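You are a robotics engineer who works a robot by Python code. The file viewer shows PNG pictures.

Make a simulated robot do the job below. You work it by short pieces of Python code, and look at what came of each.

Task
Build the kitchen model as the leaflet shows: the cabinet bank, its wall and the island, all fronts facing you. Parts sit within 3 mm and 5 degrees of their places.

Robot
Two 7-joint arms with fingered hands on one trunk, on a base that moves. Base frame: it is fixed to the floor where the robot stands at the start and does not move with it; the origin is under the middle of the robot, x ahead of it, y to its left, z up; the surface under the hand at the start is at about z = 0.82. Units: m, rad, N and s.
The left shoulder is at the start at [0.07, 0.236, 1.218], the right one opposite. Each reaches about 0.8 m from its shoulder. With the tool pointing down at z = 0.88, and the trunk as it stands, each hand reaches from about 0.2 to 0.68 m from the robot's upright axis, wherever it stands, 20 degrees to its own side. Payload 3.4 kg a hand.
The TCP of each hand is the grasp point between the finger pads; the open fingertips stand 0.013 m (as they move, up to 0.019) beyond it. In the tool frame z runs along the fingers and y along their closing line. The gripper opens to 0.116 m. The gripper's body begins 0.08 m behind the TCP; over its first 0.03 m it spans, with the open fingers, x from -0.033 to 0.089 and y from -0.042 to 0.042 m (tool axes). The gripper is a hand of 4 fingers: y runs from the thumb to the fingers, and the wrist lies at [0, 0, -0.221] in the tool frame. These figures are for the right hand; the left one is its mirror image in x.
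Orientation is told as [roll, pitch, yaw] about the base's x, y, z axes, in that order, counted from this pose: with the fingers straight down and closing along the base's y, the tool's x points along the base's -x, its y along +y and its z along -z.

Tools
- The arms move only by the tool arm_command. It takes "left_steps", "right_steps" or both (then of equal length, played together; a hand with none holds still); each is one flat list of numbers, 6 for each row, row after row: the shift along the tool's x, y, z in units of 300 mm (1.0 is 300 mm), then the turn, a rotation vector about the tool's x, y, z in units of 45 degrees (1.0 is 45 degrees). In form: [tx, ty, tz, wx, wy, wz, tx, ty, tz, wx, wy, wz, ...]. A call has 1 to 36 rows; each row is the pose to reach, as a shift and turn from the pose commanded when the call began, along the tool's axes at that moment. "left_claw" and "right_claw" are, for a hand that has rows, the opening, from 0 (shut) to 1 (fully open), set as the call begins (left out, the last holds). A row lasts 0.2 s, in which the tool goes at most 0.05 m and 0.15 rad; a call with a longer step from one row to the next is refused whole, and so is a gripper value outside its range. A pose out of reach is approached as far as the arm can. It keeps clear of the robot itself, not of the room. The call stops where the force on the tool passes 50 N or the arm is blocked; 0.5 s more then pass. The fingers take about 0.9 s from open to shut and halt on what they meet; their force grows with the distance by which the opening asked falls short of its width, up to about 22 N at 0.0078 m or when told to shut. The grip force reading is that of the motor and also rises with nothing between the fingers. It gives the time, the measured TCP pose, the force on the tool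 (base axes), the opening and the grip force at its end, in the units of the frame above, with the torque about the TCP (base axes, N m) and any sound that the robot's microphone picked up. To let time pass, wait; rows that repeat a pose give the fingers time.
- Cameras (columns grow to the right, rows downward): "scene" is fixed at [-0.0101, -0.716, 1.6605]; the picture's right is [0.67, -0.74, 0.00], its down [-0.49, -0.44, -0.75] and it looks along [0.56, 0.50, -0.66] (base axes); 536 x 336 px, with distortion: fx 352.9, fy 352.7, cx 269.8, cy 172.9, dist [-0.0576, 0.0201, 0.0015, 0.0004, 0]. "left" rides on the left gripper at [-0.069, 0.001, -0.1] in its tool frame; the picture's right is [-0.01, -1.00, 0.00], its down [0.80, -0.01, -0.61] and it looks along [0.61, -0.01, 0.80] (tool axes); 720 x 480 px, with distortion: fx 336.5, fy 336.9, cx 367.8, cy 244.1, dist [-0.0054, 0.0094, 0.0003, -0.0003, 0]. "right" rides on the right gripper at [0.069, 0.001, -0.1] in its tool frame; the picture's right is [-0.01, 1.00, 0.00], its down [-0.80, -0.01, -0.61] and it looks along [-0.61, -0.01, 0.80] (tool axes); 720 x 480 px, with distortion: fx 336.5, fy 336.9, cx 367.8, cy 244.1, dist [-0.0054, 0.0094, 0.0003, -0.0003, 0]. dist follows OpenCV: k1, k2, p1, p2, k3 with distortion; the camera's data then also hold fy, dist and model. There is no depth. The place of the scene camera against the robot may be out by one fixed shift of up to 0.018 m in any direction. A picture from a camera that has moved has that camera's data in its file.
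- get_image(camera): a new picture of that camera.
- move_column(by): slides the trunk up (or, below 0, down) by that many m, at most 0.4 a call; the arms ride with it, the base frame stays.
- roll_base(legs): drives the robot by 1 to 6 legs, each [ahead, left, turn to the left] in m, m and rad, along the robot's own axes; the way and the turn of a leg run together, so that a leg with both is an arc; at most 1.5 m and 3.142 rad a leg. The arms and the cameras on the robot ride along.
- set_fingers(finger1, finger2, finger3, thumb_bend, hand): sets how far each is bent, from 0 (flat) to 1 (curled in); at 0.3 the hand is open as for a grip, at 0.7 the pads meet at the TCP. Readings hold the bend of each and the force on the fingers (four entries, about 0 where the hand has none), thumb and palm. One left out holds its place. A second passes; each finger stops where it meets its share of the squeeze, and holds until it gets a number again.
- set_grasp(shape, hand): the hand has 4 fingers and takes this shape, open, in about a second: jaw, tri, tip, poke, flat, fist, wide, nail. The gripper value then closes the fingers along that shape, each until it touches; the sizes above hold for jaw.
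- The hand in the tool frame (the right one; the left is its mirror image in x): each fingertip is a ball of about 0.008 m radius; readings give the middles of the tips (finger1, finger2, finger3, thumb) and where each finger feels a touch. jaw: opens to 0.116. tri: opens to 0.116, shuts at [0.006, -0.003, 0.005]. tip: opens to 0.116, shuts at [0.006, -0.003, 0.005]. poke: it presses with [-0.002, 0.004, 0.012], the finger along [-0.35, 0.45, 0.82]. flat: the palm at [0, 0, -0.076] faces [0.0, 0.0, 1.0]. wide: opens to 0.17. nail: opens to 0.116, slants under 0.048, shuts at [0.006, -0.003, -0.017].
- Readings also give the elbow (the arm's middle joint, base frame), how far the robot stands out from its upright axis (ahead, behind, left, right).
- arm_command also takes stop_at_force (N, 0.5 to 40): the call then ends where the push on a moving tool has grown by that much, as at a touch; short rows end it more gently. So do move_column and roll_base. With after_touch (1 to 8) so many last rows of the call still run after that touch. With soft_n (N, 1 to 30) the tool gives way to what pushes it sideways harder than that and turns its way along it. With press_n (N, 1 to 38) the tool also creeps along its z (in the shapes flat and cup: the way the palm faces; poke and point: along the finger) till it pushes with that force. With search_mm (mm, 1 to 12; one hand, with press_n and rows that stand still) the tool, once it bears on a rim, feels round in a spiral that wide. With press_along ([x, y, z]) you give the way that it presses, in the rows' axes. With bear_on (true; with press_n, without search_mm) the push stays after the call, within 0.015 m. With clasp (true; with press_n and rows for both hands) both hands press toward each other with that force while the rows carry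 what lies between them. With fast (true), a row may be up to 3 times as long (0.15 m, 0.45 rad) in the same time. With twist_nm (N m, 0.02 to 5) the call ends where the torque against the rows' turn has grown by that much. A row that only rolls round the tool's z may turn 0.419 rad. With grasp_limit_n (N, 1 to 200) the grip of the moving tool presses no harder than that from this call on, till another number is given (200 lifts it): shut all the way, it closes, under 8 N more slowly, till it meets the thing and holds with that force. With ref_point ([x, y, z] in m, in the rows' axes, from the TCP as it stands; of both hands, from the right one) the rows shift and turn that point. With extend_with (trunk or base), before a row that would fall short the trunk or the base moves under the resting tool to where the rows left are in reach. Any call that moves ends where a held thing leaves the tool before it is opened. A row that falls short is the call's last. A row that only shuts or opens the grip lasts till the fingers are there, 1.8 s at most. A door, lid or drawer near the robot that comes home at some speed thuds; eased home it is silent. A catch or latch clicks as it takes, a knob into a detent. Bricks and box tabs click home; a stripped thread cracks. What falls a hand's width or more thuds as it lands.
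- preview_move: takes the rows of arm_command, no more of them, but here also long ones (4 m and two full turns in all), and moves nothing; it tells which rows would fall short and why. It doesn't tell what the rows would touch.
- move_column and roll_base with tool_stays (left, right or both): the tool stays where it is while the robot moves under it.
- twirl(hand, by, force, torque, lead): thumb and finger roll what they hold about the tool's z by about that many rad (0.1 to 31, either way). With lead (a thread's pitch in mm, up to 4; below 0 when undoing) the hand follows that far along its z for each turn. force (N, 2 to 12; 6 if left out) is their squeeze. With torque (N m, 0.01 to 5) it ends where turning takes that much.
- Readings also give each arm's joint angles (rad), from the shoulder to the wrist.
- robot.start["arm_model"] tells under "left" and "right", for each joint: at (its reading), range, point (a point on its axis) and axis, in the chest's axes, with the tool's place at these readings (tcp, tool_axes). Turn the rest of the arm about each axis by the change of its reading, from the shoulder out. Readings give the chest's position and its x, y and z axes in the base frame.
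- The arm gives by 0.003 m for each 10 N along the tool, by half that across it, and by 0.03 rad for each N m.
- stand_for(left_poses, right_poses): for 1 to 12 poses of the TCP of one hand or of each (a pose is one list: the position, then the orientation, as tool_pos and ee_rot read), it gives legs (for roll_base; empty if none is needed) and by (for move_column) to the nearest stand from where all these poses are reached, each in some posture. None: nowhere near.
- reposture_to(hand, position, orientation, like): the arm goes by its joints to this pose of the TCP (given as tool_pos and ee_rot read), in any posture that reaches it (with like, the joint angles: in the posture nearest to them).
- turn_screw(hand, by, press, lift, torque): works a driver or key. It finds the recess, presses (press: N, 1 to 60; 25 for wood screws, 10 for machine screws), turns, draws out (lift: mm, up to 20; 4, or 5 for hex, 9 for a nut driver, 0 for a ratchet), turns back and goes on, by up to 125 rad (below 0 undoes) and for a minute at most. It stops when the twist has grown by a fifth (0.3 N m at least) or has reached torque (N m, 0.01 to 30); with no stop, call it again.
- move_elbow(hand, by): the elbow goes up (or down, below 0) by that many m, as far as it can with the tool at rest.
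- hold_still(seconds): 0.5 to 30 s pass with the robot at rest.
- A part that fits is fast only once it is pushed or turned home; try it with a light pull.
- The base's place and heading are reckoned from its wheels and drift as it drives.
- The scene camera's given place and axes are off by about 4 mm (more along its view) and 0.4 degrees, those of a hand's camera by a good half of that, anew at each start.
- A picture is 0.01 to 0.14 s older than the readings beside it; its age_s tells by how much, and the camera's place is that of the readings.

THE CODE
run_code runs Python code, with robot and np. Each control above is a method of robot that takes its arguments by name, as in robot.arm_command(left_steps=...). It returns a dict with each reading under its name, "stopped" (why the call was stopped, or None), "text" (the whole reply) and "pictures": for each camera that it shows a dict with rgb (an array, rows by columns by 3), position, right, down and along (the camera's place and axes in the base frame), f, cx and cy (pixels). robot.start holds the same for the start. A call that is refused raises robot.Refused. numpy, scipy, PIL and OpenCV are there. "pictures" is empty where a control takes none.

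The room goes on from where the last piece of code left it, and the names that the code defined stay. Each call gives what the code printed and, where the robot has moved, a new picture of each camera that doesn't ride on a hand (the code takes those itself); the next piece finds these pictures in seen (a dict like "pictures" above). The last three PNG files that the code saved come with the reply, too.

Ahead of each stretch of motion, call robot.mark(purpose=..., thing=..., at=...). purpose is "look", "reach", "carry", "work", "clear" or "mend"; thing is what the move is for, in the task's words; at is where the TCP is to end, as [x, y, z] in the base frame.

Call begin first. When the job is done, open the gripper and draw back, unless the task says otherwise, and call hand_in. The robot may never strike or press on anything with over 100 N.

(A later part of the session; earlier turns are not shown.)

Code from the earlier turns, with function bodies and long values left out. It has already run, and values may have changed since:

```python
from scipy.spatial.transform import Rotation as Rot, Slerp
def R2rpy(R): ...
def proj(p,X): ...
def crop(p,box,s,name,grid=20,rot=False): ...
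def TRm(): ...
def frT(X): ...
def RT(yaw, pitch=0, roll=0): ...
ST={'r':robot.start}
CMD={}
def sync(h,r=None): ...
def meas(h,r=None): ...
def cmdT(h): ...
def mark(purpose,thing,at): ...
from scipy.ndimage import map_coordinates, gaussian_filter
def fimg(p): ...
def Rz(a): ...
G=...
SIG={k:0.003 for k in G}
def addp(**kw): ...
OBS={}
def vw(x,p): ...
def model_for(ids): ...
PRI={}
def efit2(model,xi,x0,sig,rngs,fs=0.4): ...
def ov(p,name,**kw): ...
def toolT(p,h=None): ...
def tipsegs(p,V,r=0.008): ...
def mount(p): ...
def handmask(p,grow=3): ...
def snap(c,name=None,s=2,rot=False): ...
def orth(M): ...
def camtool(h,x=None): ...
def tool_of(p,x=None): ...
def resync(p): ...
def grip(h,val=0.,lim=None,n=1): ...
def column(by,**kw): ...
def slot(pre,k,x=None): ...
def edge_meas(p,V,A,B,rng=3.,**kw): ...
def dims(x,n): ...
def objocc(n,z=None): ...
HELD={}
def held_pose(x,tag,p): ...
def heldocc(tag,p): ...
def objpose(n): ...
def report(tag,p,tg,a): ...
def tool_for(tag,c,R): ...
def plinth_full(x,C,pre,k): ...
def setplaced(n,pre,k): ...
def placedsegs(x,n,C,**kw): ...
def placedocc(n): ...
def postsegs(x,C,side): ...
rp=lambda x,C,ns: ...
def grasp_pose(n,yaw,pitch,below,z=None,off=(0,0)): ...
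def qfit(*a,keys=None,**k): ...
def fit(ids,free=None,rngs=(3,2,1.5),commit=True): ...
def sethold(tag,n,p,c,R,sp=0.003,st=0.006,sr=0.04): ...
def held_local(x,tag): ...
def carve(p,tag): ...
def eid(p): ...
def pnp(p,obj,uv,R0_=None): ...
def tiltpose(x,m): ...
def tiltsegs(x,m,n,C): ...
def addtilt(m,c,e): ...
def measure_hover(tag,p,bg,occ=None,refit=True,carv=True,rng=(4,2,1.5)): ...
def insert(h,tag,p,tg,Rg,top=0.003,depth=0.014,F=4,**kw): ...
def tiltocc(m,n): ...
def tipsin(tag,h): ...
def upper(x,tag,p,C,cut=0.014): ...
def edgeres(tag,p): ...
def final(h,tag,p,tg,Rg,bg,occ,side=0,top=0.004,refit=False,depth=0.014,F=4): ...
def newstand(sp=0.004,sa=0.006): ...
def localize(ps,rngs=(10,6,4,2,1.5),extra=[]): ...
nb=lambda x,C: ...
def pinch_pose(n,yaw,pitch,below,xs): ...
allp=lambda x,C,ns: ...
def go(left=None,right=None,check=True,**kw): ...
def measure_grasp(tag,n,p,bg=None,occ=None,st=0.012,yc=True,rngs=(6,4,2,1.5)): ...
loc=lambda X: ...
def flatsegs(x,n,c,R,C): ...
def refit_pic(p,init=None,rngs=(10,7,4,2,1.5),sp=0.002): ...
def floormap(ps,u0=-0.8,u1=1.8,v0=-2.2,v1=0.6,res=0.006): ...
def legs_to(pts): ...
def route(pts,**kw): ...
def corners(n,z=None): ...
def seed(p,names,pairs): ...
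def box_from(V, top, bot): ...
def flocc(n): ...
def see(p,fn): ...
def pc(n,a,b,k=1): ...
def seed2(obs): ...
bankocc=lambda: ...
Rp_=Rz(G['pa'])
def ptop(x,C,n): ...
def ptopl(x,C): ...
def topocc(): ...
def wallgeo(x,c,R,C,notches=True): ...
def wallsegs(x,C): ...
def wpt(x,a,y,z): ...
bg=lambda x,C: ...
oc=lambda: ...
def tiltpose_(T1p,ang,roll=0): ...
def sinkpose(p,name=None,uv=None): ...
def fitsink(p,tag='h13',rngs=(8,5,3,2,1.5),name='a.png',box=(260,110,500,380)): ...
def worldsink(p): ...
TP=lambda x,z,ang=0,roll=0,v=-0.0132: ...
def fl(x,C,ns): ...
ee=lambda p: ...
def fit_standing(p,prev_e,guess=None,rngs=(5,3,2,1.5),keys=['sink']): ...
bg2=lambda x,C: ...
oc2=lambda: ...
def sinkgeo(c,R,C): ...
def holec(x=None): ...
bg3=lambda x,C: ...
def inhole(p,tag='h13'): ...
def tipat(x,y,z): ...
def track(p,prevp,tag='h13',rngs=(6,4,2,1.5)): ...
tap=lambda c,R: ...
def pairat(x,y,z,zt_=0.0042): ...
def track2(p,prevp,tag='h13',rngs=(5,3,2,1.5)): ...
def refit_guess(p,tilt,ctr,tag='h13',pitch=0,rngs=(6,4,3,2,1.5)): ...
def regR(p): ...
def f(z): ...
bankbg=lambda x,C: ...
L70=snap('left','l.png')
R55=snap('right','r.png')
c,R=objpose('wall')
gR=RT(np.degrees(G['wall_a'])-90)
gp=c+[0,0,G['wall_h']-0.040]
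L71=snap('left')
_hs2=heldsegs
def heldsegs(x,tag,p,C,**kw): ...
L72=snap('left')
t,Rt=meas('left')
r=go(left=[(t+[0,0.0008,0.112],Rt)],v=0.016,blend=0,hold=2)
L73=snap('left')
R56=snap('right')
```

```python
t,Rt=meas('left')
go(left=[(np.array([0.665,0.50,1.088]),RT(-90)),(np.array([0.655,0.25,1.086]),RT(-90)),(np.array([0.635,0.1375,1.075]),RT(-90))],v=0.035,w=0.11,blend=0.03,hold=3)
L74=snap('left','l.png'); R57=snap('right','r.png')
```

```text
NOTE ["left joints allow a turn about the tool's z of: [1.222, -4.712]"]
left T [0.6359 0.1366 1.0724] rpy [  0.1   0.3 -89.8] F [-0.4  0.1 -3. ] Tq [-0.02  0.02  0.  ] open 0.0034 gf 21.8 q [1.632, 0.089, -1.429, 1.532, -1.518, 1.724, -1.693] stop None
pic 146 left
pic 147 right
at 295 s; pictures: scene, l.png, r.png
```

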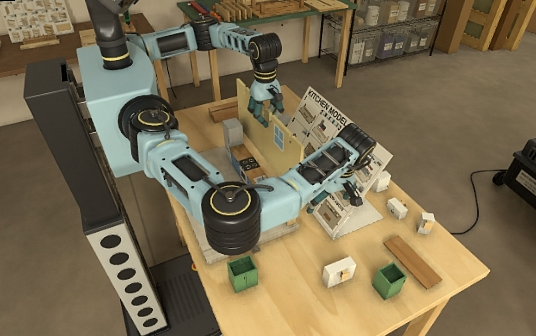

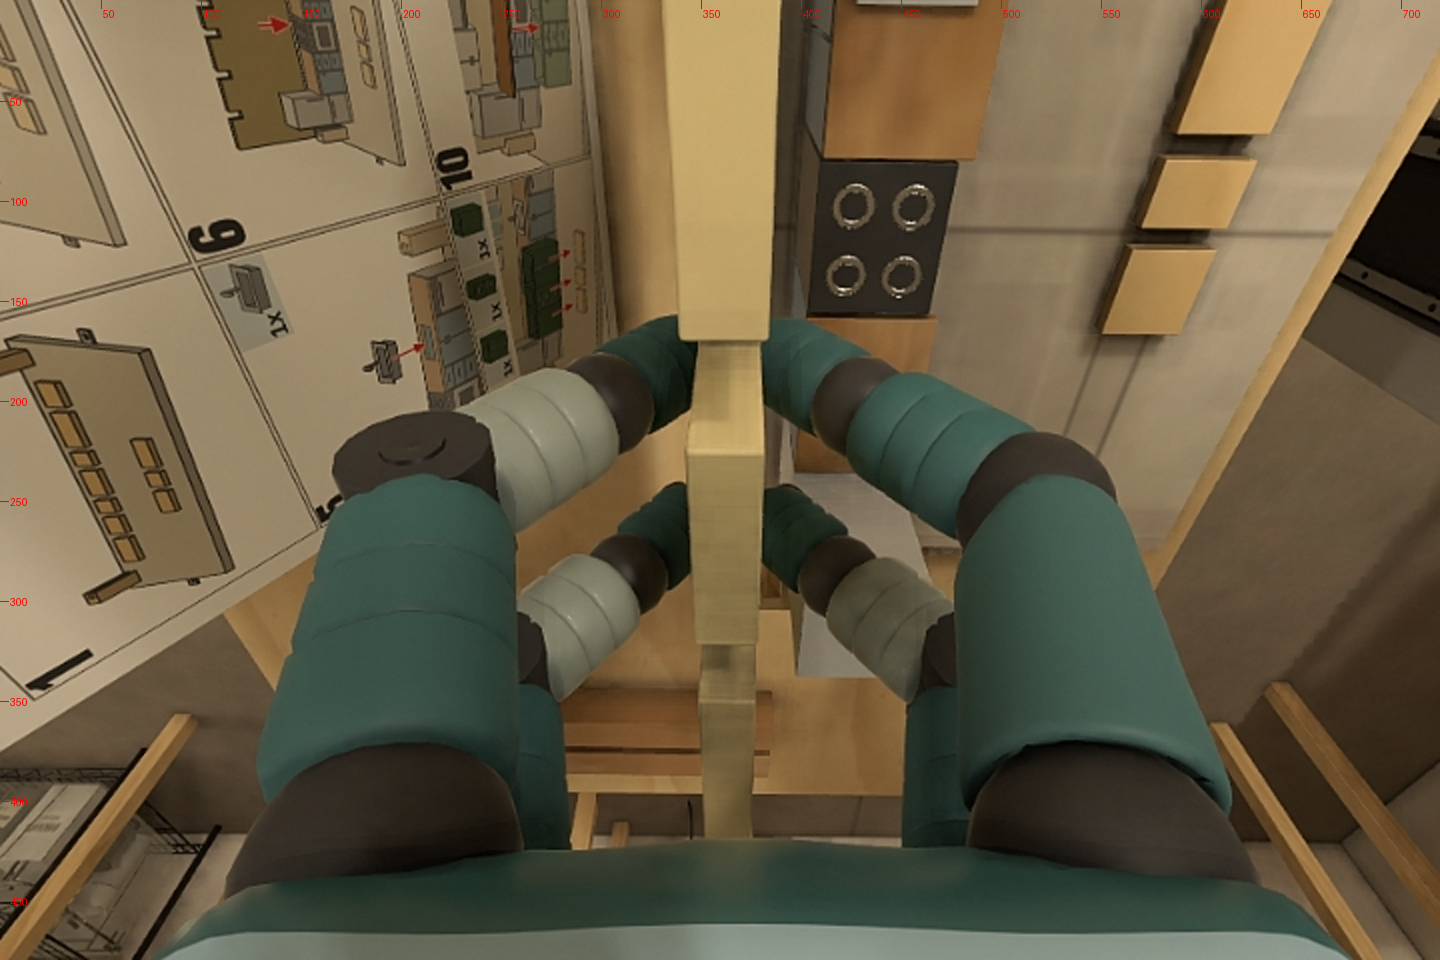

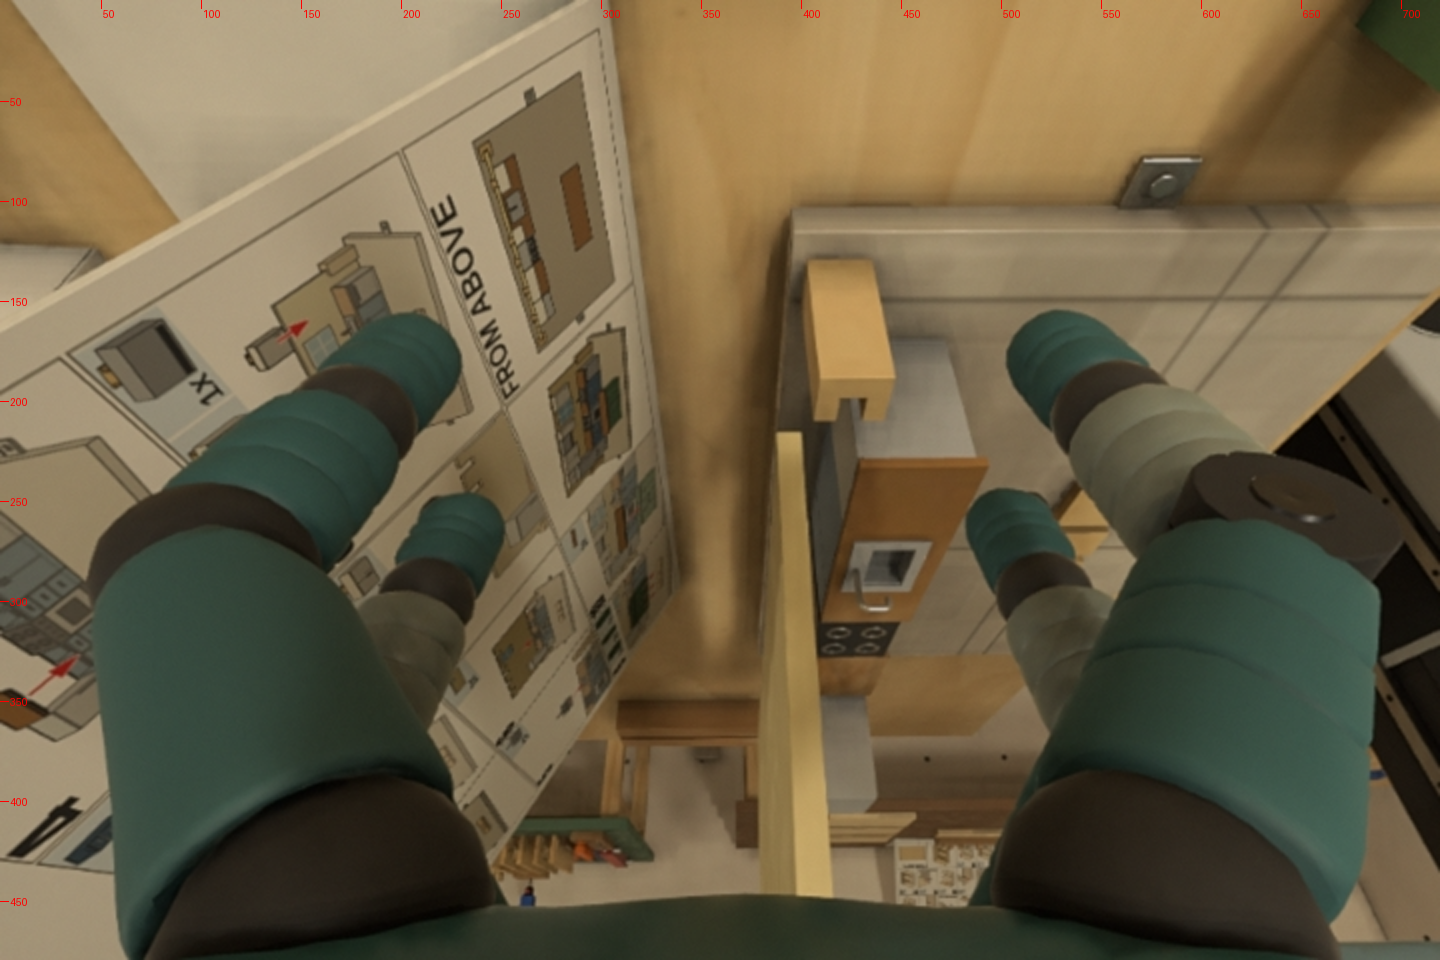

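```python
def wallR(x,pL,C,tag='h16'):
    c,R=held_pose(x,tag,pL); d,w,h=dims(x,'wall'); P_=lambda a,b,z:c+R@np.array([a,b,z]); S=[]
    S+=[(P_(s*d/2,-w/2,0),P_(s*d/2,-w/2,h)) for s in (1,-1)]+[(P_(-d/2,-w/2,0),P_(d/2,-w/2,0))]
    S+=[(P_(d/2,-w/2,0),P_(d/2,w/2,0)),(P_(d/2,w/2,0),P_(d/2,w/2,h))]
    return S
def wallL(x,pL,tag='h16'):
    c,R=held_pose(x,tag,pL); return wallgeo(x,c,R,c+[0,0,1])[:24]
def postocc():
    return [(np.array([G['pu']+G['po_u'],G['pv']+G['po_'+s]+sg*(G['po_b'])/2,0.874]),np.eye(3),np.array([0.0138,G['po_b']/2,0.035])) for s,sg in (('l',1),('r',-1))]
def fitwall(pL,pR,eL,eR,rngs=(6,4,2,1.5),first=False):
    for p,e in ((pL,eL),(pR,eR)):
        for i in range(6): addp(**{eid(p)+str(i):(e[i],0.0015)})
    handmask(pL); handmask(pR); pR['mask'][418:445,300:470]=False
    wo=lambda:[heldocc('h16',pL)]
    see(pL,bankbg); pL['occ']=lambda:oc2()+wo(); qfit([pL['id']],free=[eid(pL)],rngs=(5,3,2,1.5))
    see(pR,bankbg); pR['occ']=lambda:oc2()+wo(); qfit([pR['id']],free=[eid(pR)],rngs=(4,2,1.5))
    pL['mask'][:418,335:395]=False
    OBS[pL['id']]=(pL,lambda x,C:wallL(x,pL)); pL['occ']=lambda:[]
    OBS[pR['id']]=(pR,lambda x,C:wallR(x,pL,C)); pR['occ']=postocc
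    for i in range(3): PRI[f'h16_r{i}']=G[f'h16_r{i}']; SIG[f'h16_r{i}']=0.02
    qfit([pL['id'],pR['id']],free=['h16_'],rngs=rngs,keys=['h16'])
    wallrep(pL)
    OBS[pL['id']]=(pL,lambda x,C:wallL(x,pL)+bankbg(x,C)); OBS[pR['id']]=(pR,lambda x,C:wallR(x,pL,C)+bankbg(x,C))
def slotc(s): return np.array([G['pu'],G['pv'],0])+Rz(G['pa'])@[G['po_u'],G['po_'+s],G['po_z']]
WC=(slotc('l')+slotc('r'))/2
def wallrep(pL):
    c,R=held_pose(G,'h16',pL); w=G['wall_w']
    print('wall rot',np.degrees(Rot.from_matrix(Rp_.T@R).as_euler('xyz')).round(2),'left corner',((c+R@[0,w/2,0]-WC-Rp_@[0,w/2,0])*1000).round(1),'right corner',((c+R@[0,-w/2,0]-WC+Rp_@[0,w/2,0])*1000).round(1),'top',((c+R@[0,0,G['wall_h']]-WC)*1000).round(1))
print(WC,slotc('l'),slotc('r'))
fitwall(L74,R57,[0]*6,ee(R55),rngs=(9,6,4,2,1.5))
print(np.round(ee(L74),4),np.round(ee(R57),4))
ov(L74,'a.png',box=(300,0,660,420)); ov(R57,'b.png',box=(350,120,500,450),s=4)
```

```text
[0.6123 0.1373 0.909 ] [0.6126 0.3484 0.909 ] [ 0.6121 -0.0738  0.909 ]
n 412 med px 0.23
n 394 med px 0.21
n 243 med px 0.29 h16_p0=-0.0058(1.0) h16_r0=-0.0327(4.2) h16_p1=0.0008(0.2) h16_r1=0.0083(0.8) h16_p2=0.1469(0.2) h16_r2=0.0033(0.5)
wall rot [-1.72  0.27  0.82] left corner [20.  -6.7 10.3] right corner [26.1 -6.5 22.9] top [ 23.9  -0.8 206.9]
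[ 0.0012 -0.0011 -0.0011 -0.0011  0.0019  0.0002] [-0.0001 -0.0015 -0.0001  0.0007 -0.0008  0.0013]
at 295 s; pictures: a.png, b.png
```

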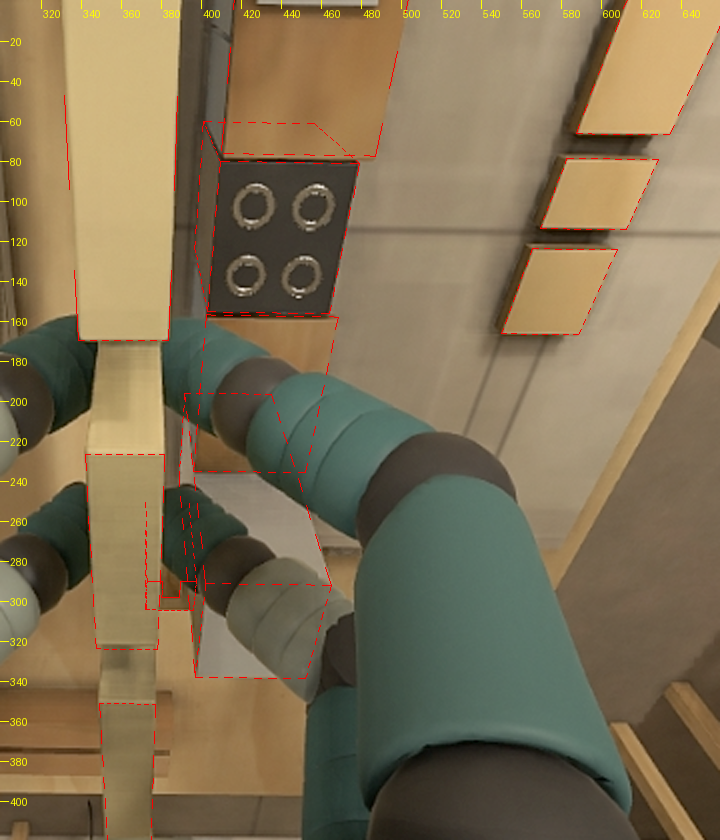

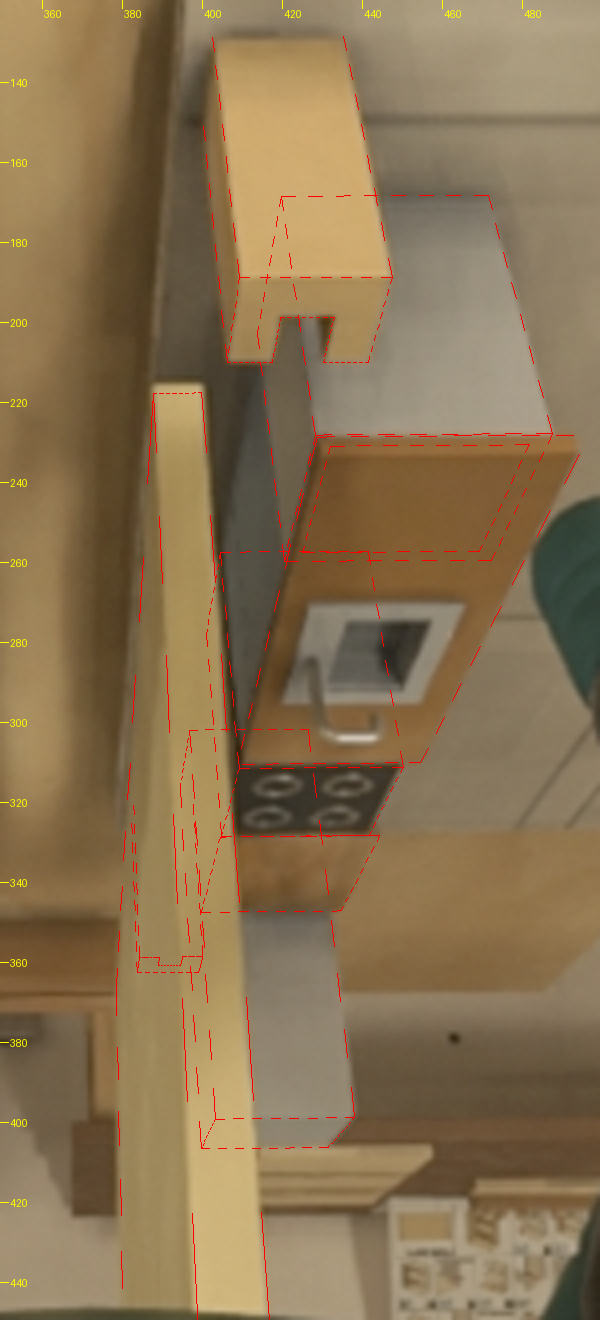

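```python
for p in (L71,L72,L73,L74):
    g=p['rgb'][:,355:372].astype(float).mean((1,2)); d=np.abs(np.gradient(gaussian_filter(g,0.8)))
    o=[]
    for y0 in (170,226,322,350):
        k=y0-4+np.argmax(d[y0-4:y0+5]); o.append(round(k+0.5*(d[k-1]-d[k+1])/(d[k-1]-2*d[k]+d[k+1]),1))
    print(o)
l0=dict((k,G[k]) for k in G if k.startswith('h16_'))
sethold('h16','wall',L71,*objpose('wall')); G['h16_p2']-=0.0003
for k in ('h16_p1','h16_r1','h16_r2'): G[k]=l0[k]
W0={k:G[k] for k in ('h16_p0','h16_p2','h16_r0')}; print(W0)
def fitwall(pL,pR,eL,eR,rngs=(6,4,2,1.5),sr0=0.001):
    for p,e in ((pL,eL),(pR,eR)):
        for i in range(6): addp(**{eid(p)+str(i):(e[i],0.0015)})
    handmask(pL); handmask(pR); pR['mask'][418:445,300:470]=False
    wo=lambda:[heldocc('h16',pL)]
    see(pL,bankbg); pL['occ']=lambda:oc2()+wo(); qfit([pL['id']],free=[eid(pL)],rngs=(5,3,2,1.5))
    see(pR,bankbg); pR['occ']=lambda:oc2()+wo(); qfit([pR['id']],free=[eid(pR)],rngs=(4,2,1.5))
    pL['mask'][:418,335:395]=False
    OBS[pL['id']]=(pL,lambda x,C:wallL(x,pL)); pL['occ']=lambda:[]
    OBS[pR['id']]=(pR,lambda x,C:wallR(x,pL,C)); pR['occ']=postocc
    for i in (1,2): PRI[f'h16_r{i}']=G[f'h16_r{i}']; SIG[f'h16_r{i}']=0.02
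    qfit([pL['id'],pR['id']],free=['h16_p1','h16_r1','h16_r2'],rngs=rngs,keys=['h16'])
    wallrep(pL)
    c,R=held_pose(G,'h16',pL); V=vw(G,pR); o=[]
    for A,B in wallR(G,pL,V['position']):
        t,u,nn=edge_meas(pR,V,A,B,4.); o.append(round(float(np.median(((u-proj(V,A+t[:,None]*(B-A)))*nn).sum(1))),1) if len(t)>2 else None)
    print('right edge res',o)
    OBS[pL['id']]=(pL,lambda x,C:wallL(x,pL)+bankbg(x,C)); OBS[pR['id']]=(pR,lambda x,C:wallR(x,pL,C)+bankbg(x,C))
fitwall(L74,R57,ee(L74),ee(R57),rngs=(4,2,1.5))
ov(L74,'a.png',box=(320,0,420,420),s=3); ov(R57,'b.png',box=(370,180,450,260),s=12)
```

```text
[np.float64(169.4), np.float64(225.1), np.float64(320.9), np.float64(348.5)]
[np.float64(169.9), np.float64(226.5), np.float64(317.9), np.float64(350.2)]
[np.float64(169.9), np.float64(226.5), np.float64(322.1), np.float64(350.3)]
[np.float64(169.3), np.float64(226.9), np.float64(321.7), np.float64(351.4)]
{'h16_p0': np.float64(0.001877323390206747), 'h16_p2': np.float64(0.14888118451620558), 'h16_r0': 0.0}
n 405 med px 0.23
n 383 med px 0.21
n 249 med px 0.59 h16_p1=0.0005(0.2) h16_r1=0.0111(0.9) h16_r2=0.0017(0.5)
wall rot [0.08 0.39 0.73] left corner [20.   1.1 14.9] right corner [25.4  1.1 14.3] top [ 24.    0.8 205. ]
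right edge res [0.3, -0.4, -0.2, 0.2, 0.3]
at 295 s; pictures: a.png, b.png
```

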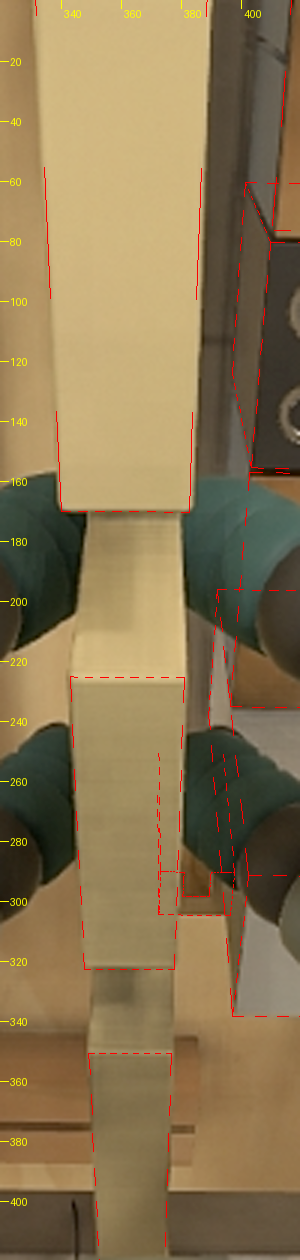

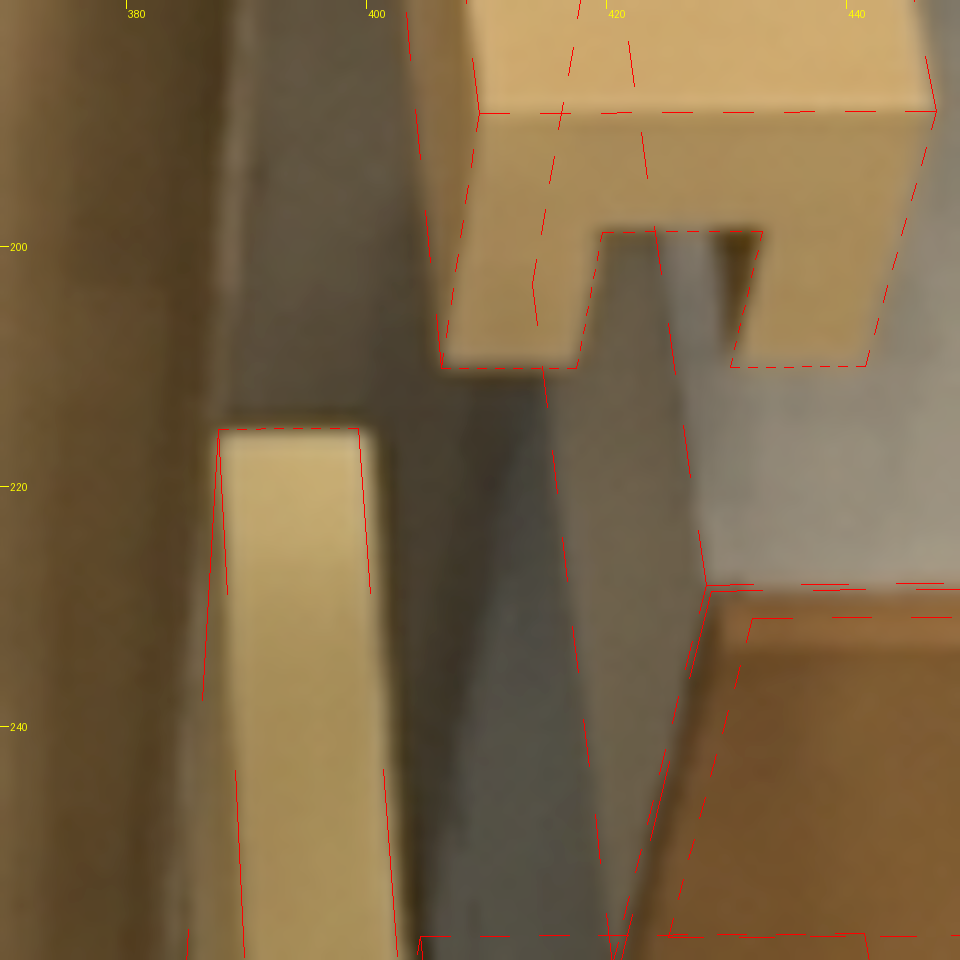

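```python
G['wall_d']=0.0089
fitwall(L74,R57,ee(L74),ee(R57),rngs=(3,2,1.5))
def wallpose(du,dv,zr,zl,lean=0.3,yaw=0):
    a=np.arcsin((zl-zr)/1000/G['wall_w']); R=Rp_@Rot.from_euler('xyz',[a,np.radians(lean),np.radians(yaw)]).as_matrix()
    return tool_for('h16',WC+np.array([du,dv,(zr+zl)/2])/1000,R)
resync(L74)
go(left=[wallpose(10,0,8,12),wallpose(3,0,4,9)],v=0.005,w=0.01,blend=0.002,hold=3)
L75=snap('left'); R58=snap('right'); fitwall(L75,R58,ee(L74),ee(R57),rngs=(4,2,1.5))
ov(L75,'a.png',box=(320,0,520,420),s=2); ov(R58,'b.png',box=(370,170,460,400),s=5)
```

```text
n 405 med px 0.23
n 383 med px 0.21
n 250 med px 0.27 h16_p1=0.0003(0.1) h16_r1=0.0120(0.8) h16_r2=0.0019(0.5)
wall rot [0.08 0.44 0.74] left corner [19.8  1.1 14.9] right corner [25.2  1.1 14.3] top [ 24.    0.8 205. ]
right edge res [0.1, 0.1, -0.2, 0.2, 0.3]
tool by camera [0.6342 0.1359 1.0725] [  0.14   0.23 -89.67]
NOTE ["left joints allow a turn about the tool's z of: [1.222, -4.712]"]
left T [0.617  0.1348 1.0644] rpy [  0.1   0.9 -90.6] F [-0.1  0.5 -3.8] Tq [ 0.    0.02 -0.02] open 0.0034 gf 22.3 q [1.62, 0.089, -1.442, 1.602, -1.524, 1.716, -1.642] stop None
pic 148 left
pic 149 right
n 329 med px 0.21
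n 251 med px 0.15
n 262 med px 0.24 h16_p1=0.0004(0.1) h16_r1=0.0116(0.8) h16_r2=0.0011(0.4)
wall rot [ 0.7   0.34 -0.31] left corner [ 4.7 -0.5  8.7] right corner [ 2.4 -0.4  3.6] top [  4.7  -2.8 196.5]
right edge res [0.0, 0.2, -0.8, -0.1, 0.2]
at 297 s; pictures: scene, a.png, b.png
```

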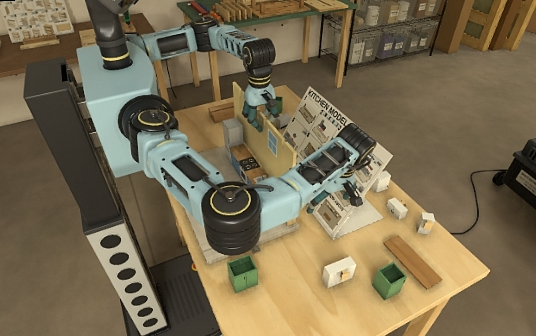

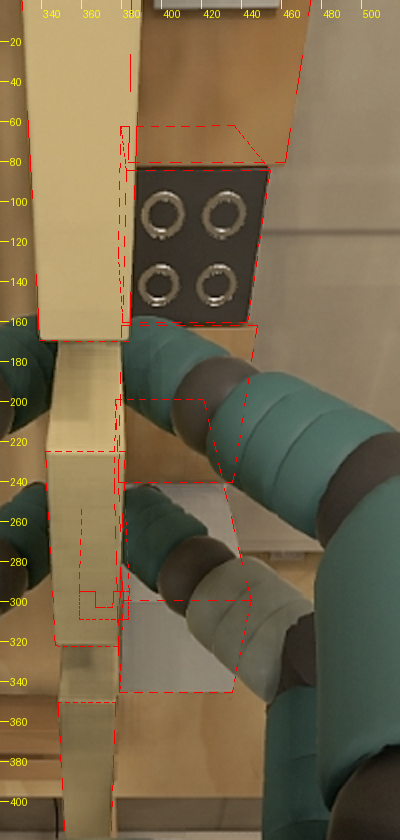

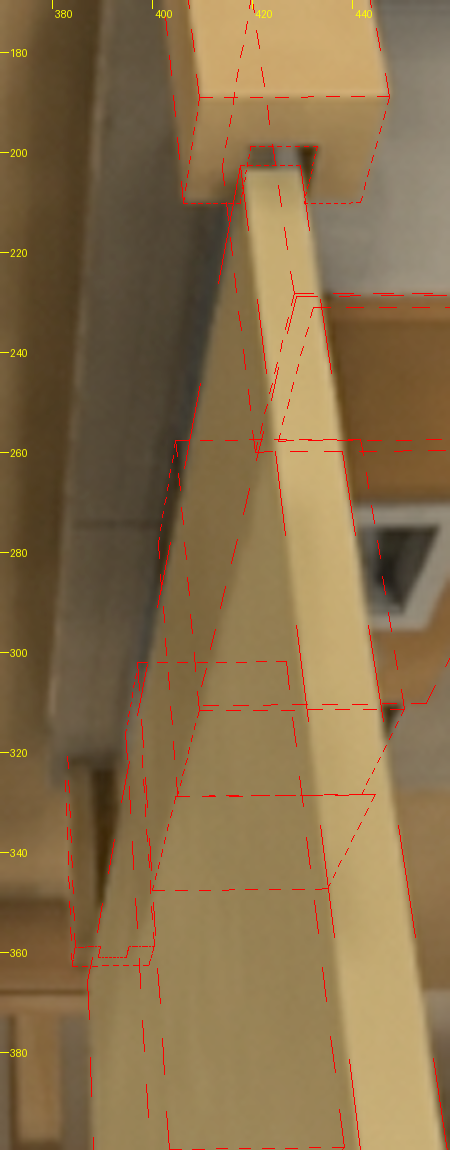

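```python
def resync_soft(p):
    t,R=tool_of(p); CMD[p['cam']]=(frT(t),TRm()@R)
resync_soft(L75)
go(left=[wallpose(0,0.0,1.3,6.3)],v=0.002,w=0.004,blend=0,hold=3,stop_at_force=3)
L76=snap('left'); R59=snap('right'); fitwall(L76,R59,ee(L75),ee(R58),rngs=(3,2,1.5))
ov(R59,'a.png',box=(400,183,450,223),s=20); ov(R59,'b.png',box=(372,315,412,385),s=14)
```

```text
NOTE ["left joints allow a turn about the tool's z of: [1.222, -5.061]"]
left T [0.6119 0.1349 1.0613] rpy [  0.1   0.9 -90.6] F [ 0.5 -0.5 -4.3] Tq [ 0.01 -0.01  0.02] open 0.0034 gf 21.7 q [1.614, 0.094, -1.445, 1.62, -1.525, 1.712, -1.63] stop None
pic 150 left
pic 151 right
n 321 med px 0.21
n 262 med px 0.16
n 256 med px 0.25 h16_p1=0.0003(0.1) h16_r1=0.0122(0.8) h16_r2=-0.0008(0.4)
wall rot [ 0.58  0.38 -0.26] left corner [0.8 1.  4.9] right corner [-1.1  1.   0.6] top [  1.1  -0.9 193.1]
right edge res [-0.0, -0.1, None, 0.1, 0.2]
at 299 s; pictures: scene, a.png, b.png
```

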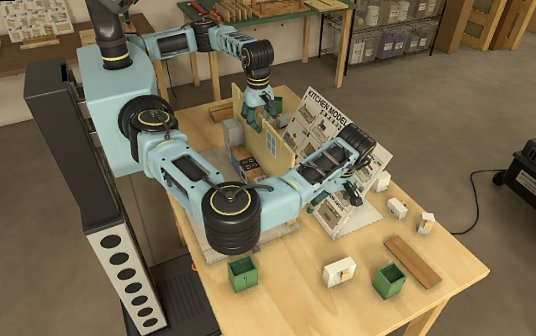

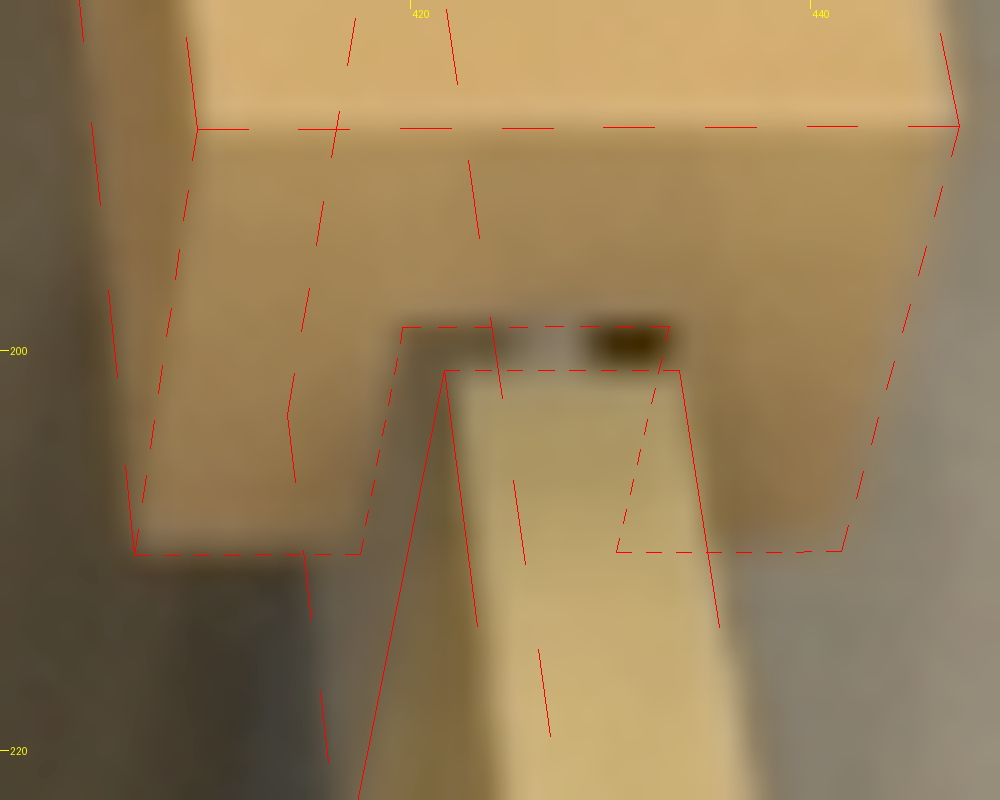

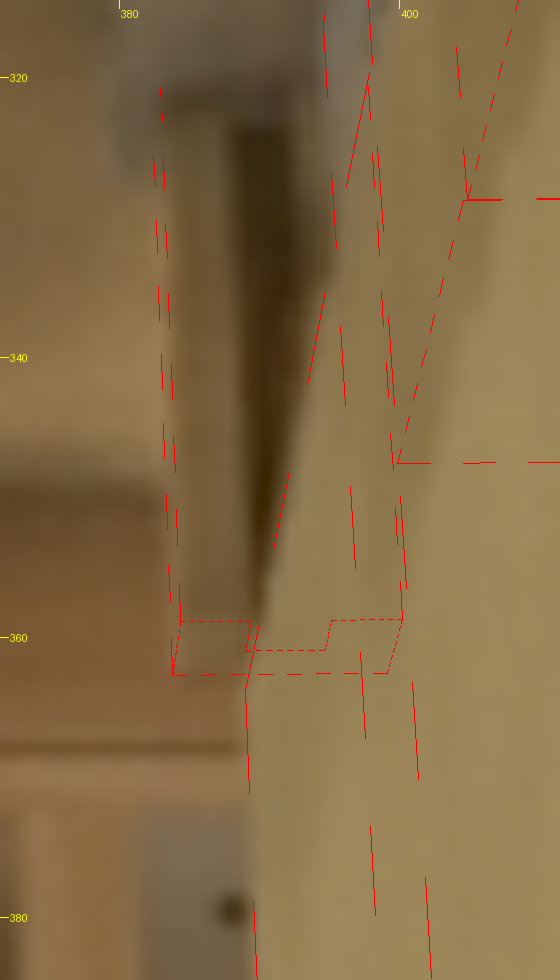

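```python
import inspect
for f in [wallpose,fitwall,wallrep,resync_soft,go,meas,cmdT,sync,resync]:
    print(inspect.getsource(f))
```

```text
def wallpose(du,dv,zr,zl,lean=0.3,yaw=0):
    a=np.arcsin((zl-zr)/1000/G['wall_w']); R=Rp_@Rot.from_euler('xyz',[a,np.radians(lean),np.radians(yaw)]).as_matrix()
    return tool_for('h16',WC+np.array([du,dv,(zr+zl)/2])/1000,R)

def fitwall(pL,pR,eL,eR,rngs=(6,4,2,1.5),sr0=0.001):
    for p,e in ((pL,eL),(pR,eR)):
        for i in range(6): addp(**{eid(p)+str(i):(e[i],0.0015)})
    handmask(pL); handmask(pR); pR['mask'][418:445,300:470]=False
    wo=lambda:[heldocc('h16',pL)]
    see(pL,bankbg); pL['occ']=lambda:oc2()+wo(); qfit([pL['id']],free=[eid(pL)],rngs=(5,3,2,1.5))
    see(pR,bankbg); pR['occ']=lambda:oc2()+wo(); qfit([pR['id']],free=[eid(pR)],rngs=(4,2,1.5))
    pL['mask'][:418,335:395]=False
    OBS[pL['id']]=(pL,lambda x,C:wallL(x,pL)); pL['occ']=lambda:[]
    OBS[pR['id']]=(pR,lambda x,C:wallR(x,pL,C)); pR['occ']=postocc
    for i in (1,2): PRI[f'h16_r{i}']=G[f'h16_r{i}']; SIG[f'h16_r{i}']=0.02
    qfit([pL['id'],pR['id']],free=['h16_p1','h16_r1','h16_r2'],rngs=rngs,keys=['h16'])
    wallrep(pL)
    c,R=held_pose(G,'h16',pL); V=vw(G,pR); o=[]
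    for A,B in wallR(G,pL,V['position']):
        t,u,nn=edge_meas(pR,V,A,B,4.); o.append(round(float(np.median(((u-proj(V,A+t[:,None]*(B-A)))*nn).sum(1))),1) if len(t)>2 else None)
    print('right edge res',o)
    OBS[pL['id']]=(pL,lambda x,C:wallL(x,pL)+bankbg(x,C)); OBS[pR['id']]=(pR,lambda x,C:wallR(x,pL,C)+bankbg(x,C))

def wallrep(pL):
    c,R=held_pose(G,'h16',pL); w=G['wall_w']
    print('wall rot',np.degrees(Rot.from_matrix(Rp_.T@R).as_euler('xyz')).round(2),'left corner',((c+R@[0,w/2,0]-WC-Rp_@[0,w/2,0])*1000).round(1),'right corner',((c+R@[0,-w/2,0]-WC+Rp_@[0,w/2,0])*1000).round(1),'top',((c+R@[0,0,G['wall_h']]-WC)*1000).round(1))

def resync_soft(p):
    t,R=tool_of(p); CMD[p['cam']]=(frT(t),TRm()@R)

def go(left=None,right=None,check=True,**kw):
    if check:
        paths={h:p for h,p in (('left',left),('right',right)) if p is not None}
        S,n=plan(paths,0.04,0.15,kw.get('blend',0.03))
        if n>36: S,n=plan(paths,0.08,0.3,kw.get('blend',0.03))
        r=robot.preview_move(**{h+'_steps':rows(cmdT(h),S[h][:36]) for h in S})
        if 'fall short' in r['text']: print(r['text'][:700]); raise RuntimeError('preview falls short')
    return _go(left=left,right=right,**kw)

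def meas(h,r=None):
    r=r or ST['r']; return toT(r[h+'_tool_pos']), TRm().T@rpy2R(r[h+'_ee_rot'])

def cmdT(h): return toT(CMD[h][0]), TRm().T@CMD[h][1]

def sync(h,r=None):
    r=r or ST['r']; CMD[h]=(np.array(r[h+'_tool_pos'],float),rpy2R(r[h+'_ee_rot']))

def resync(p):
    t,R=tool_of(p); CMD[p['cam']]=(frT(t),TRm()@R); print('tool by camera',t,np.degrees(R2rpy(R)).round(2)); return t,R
at 299 s; pictures: none, as the robot has not moved
```

```python
L77=snap('left','L77'); R60=snap('right','R60')
print(meas('left'),cmdT('left'))
```

```text
Traceback (most recent call last):
  File "code19", line 19, in snap
    p=_snap2(c,name,s,rot)
  File "code13", line 12, in snap
    p=_snap(c,name,s,rot); p['stand']='s' if c=='scene' else CUR[0]; return p
  File "code5", line 107, in snap
    if name: crop(p,(0,0,p['rgb'].shape[1],p['rgb'].shape[0]),s,name,grid=50,rot=rot)
             ~~~~^^^^^^^^^^^^^^^^^^^^^^^^^^^^^^^^^^^^^^^^^^^^^^^^^^^^^^^^^^^^^^^^^^^^
  File "code2", line 50, in crop
    im.save(name)
    ~~~~~~~^^^^^^
ValueError: unknown file extension:
at 299 s; pictures: none, as the robot has not moved
```

```python
L77=snap('left','L77.png'); R60=snap('right','R60.png')
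print(meas('left'),cmdT('left'))
wallrep(L76)
```

```text
pic 153 left
pic 154 right
(array([0.6119, 0.1349, 1.0613]), array([[ 0.0111,  0.9999,  0.0012],
       [ 0.9998, -0.0111,  0.015 ],
       [ 0.015 ,  0.001 , -0.9999]])) (array([0.6113, 0.1333, 1.0616]), array([[ 0.0063,  1.    ,  0.0045],
       [ 0.9999, -0.0064,  0.0144],
       [ 0.0144,  0.0044, -0.9999]]))
wall rot [ 0.58  0.38 -0.26] left corner [0.8 1.  4.9] right corner [-1.1  1.   0.6] top [  1.1  -0.9 193.1]
at 299 s; pictures: L77.png, R60.png
```

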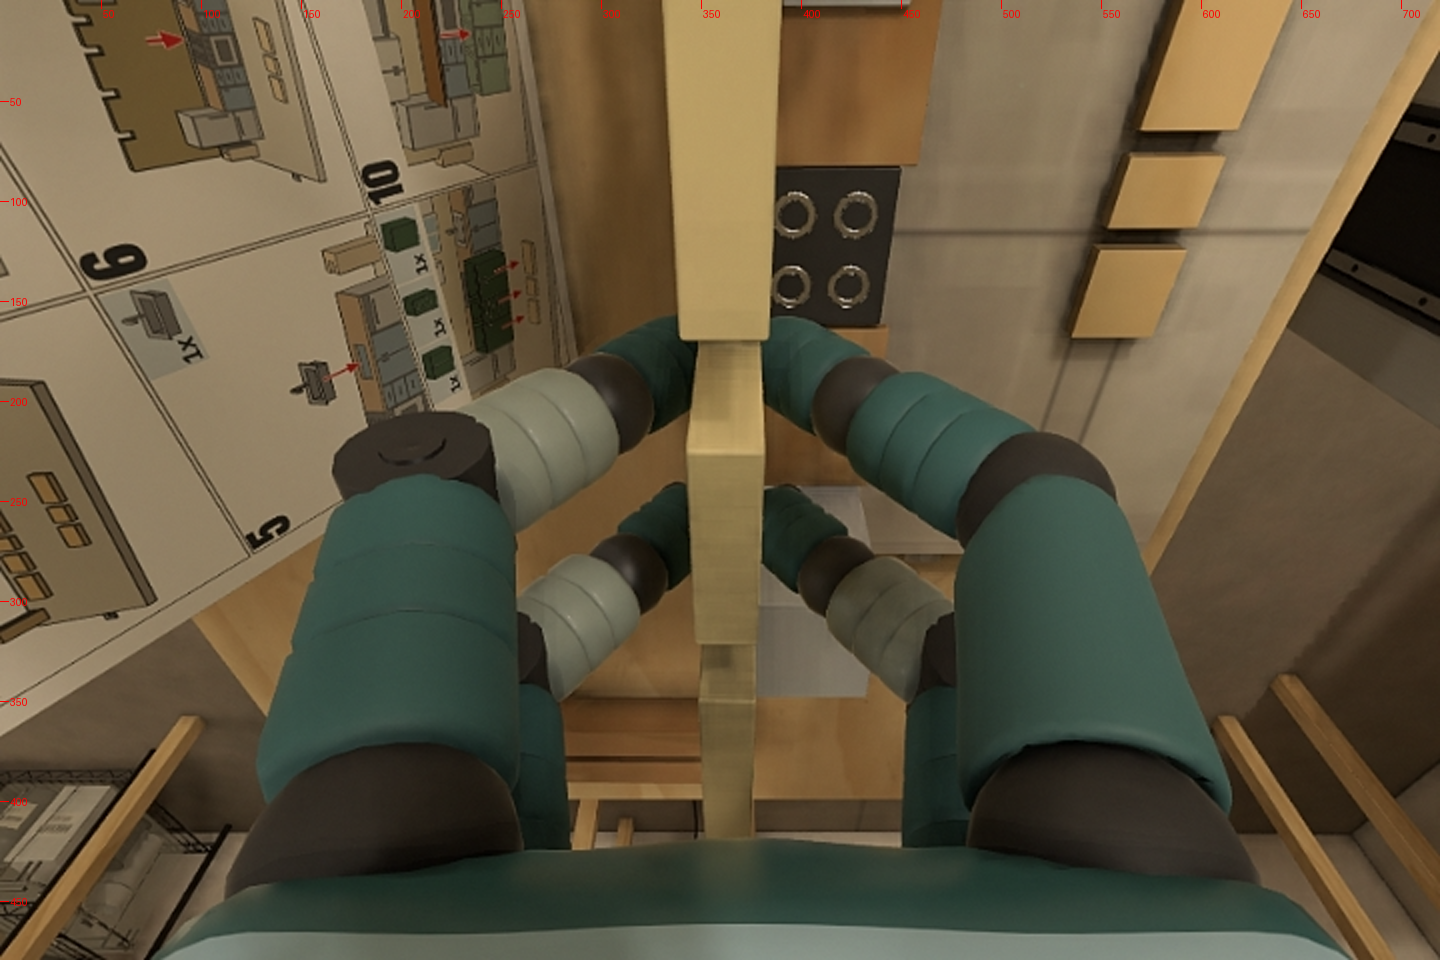

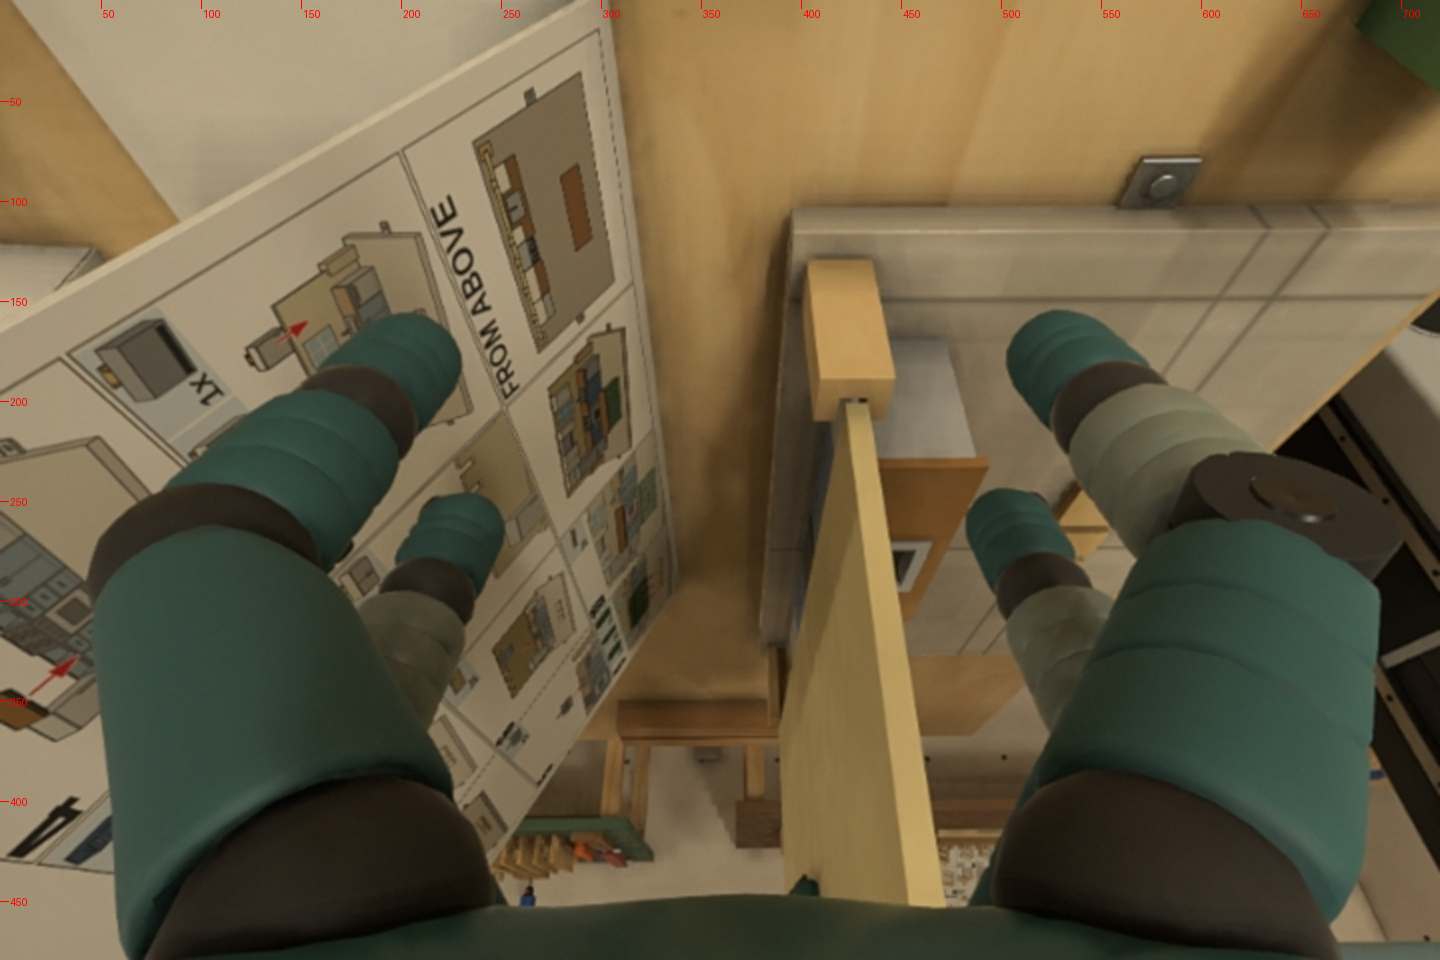

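```python
crop(R60,(395,175,465,235),16,'a.png',grid=10)
crop(R60,(365,300,425,390),11,'b.png',grid=10)
print(ST['r']['text'][:1500])
```

```text
time_s: 298.8
left_tool_pos: [0.6199, -0.1013, 1.0613]
left_ee_rot: [0.001, 0.015, -1.951]
left_wrist_force: [0.3, -0.7, -4.3]
left_mean force: [-0.16, -0.17, -3.77]
left_wrist_torque: [0.01, -0.01, 0.02]
left_opening: 0.0034
left_grasp_force: 21.7
left_shape: jaw
left_bend: [0.68, 0.69, 0.7, 0.71]
left_finger forces: [21.1, 20.6, 20.5, 0.0, 21.1, 0.0]
left_fingertips: [[-0.0196, 0.0107, 0.0043], [0.0197, 0.0101, 0.0054], [0.0193, -0.0083, 0.0046], [-0.019, -0.0072, 0.0039]]
left_touch: [[-0.0192, 0.006, 0.0042], [0.0188, 0.0054, 0.0038], [0.0187, -0.0031, 0.0033], [-0.0187, -0.0026, 0.0042]]
left_joint angles: [1.614, 0.094, -1.445, 1.62, -1.525, 1.712, -1.63]
left_elbow: [0.6886, 0.1916, 1.2447]
right_tool_pos: [0.5542, -0.3985, 1.0087]
right_ee_rot: [0.003, -0.309, 1.203]
right_wrist_force: [0.4, 0.7, -0.8]
right_mean force: [0.25, -0.07, -0.24]
right_wrist_torque: [0.0, 0.02, -0.01]
right_opening: 0.0905
right_grasp_force: 0.1
right_shape: jaw
right_bend: [0.38, 0.38, 0.38, 0.39]
right_finger forces: [0.1, 0.0, 0.0, 0.0, 0.0, 0.1]
right_fingertips: [[0.0195, 0.0537, 0.0052], [-0.0184, 0.0542, 0.0056], [-0.0193, -0.0542, 0.0053], [0.0186, -0.0539, 0.0049]]
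right_joint angles: [1.391, 1.44, -1.393, 1.777, 1.84, -1.471, -2.817]
right_elbow: [0.2269, -0.4238, 1.2224]
left joints allow a turn about the tool's z of: [1.222, -5.061]
trunk travel left (down, up): [-0.735, 0.205]
robot x, y, heading: [0.2831, 0.0926, -0.364]
stands out: [0.503, 0.263, 0.297, 0.565]
chest position:
at 299 s; pictures: a.png, b.png
```

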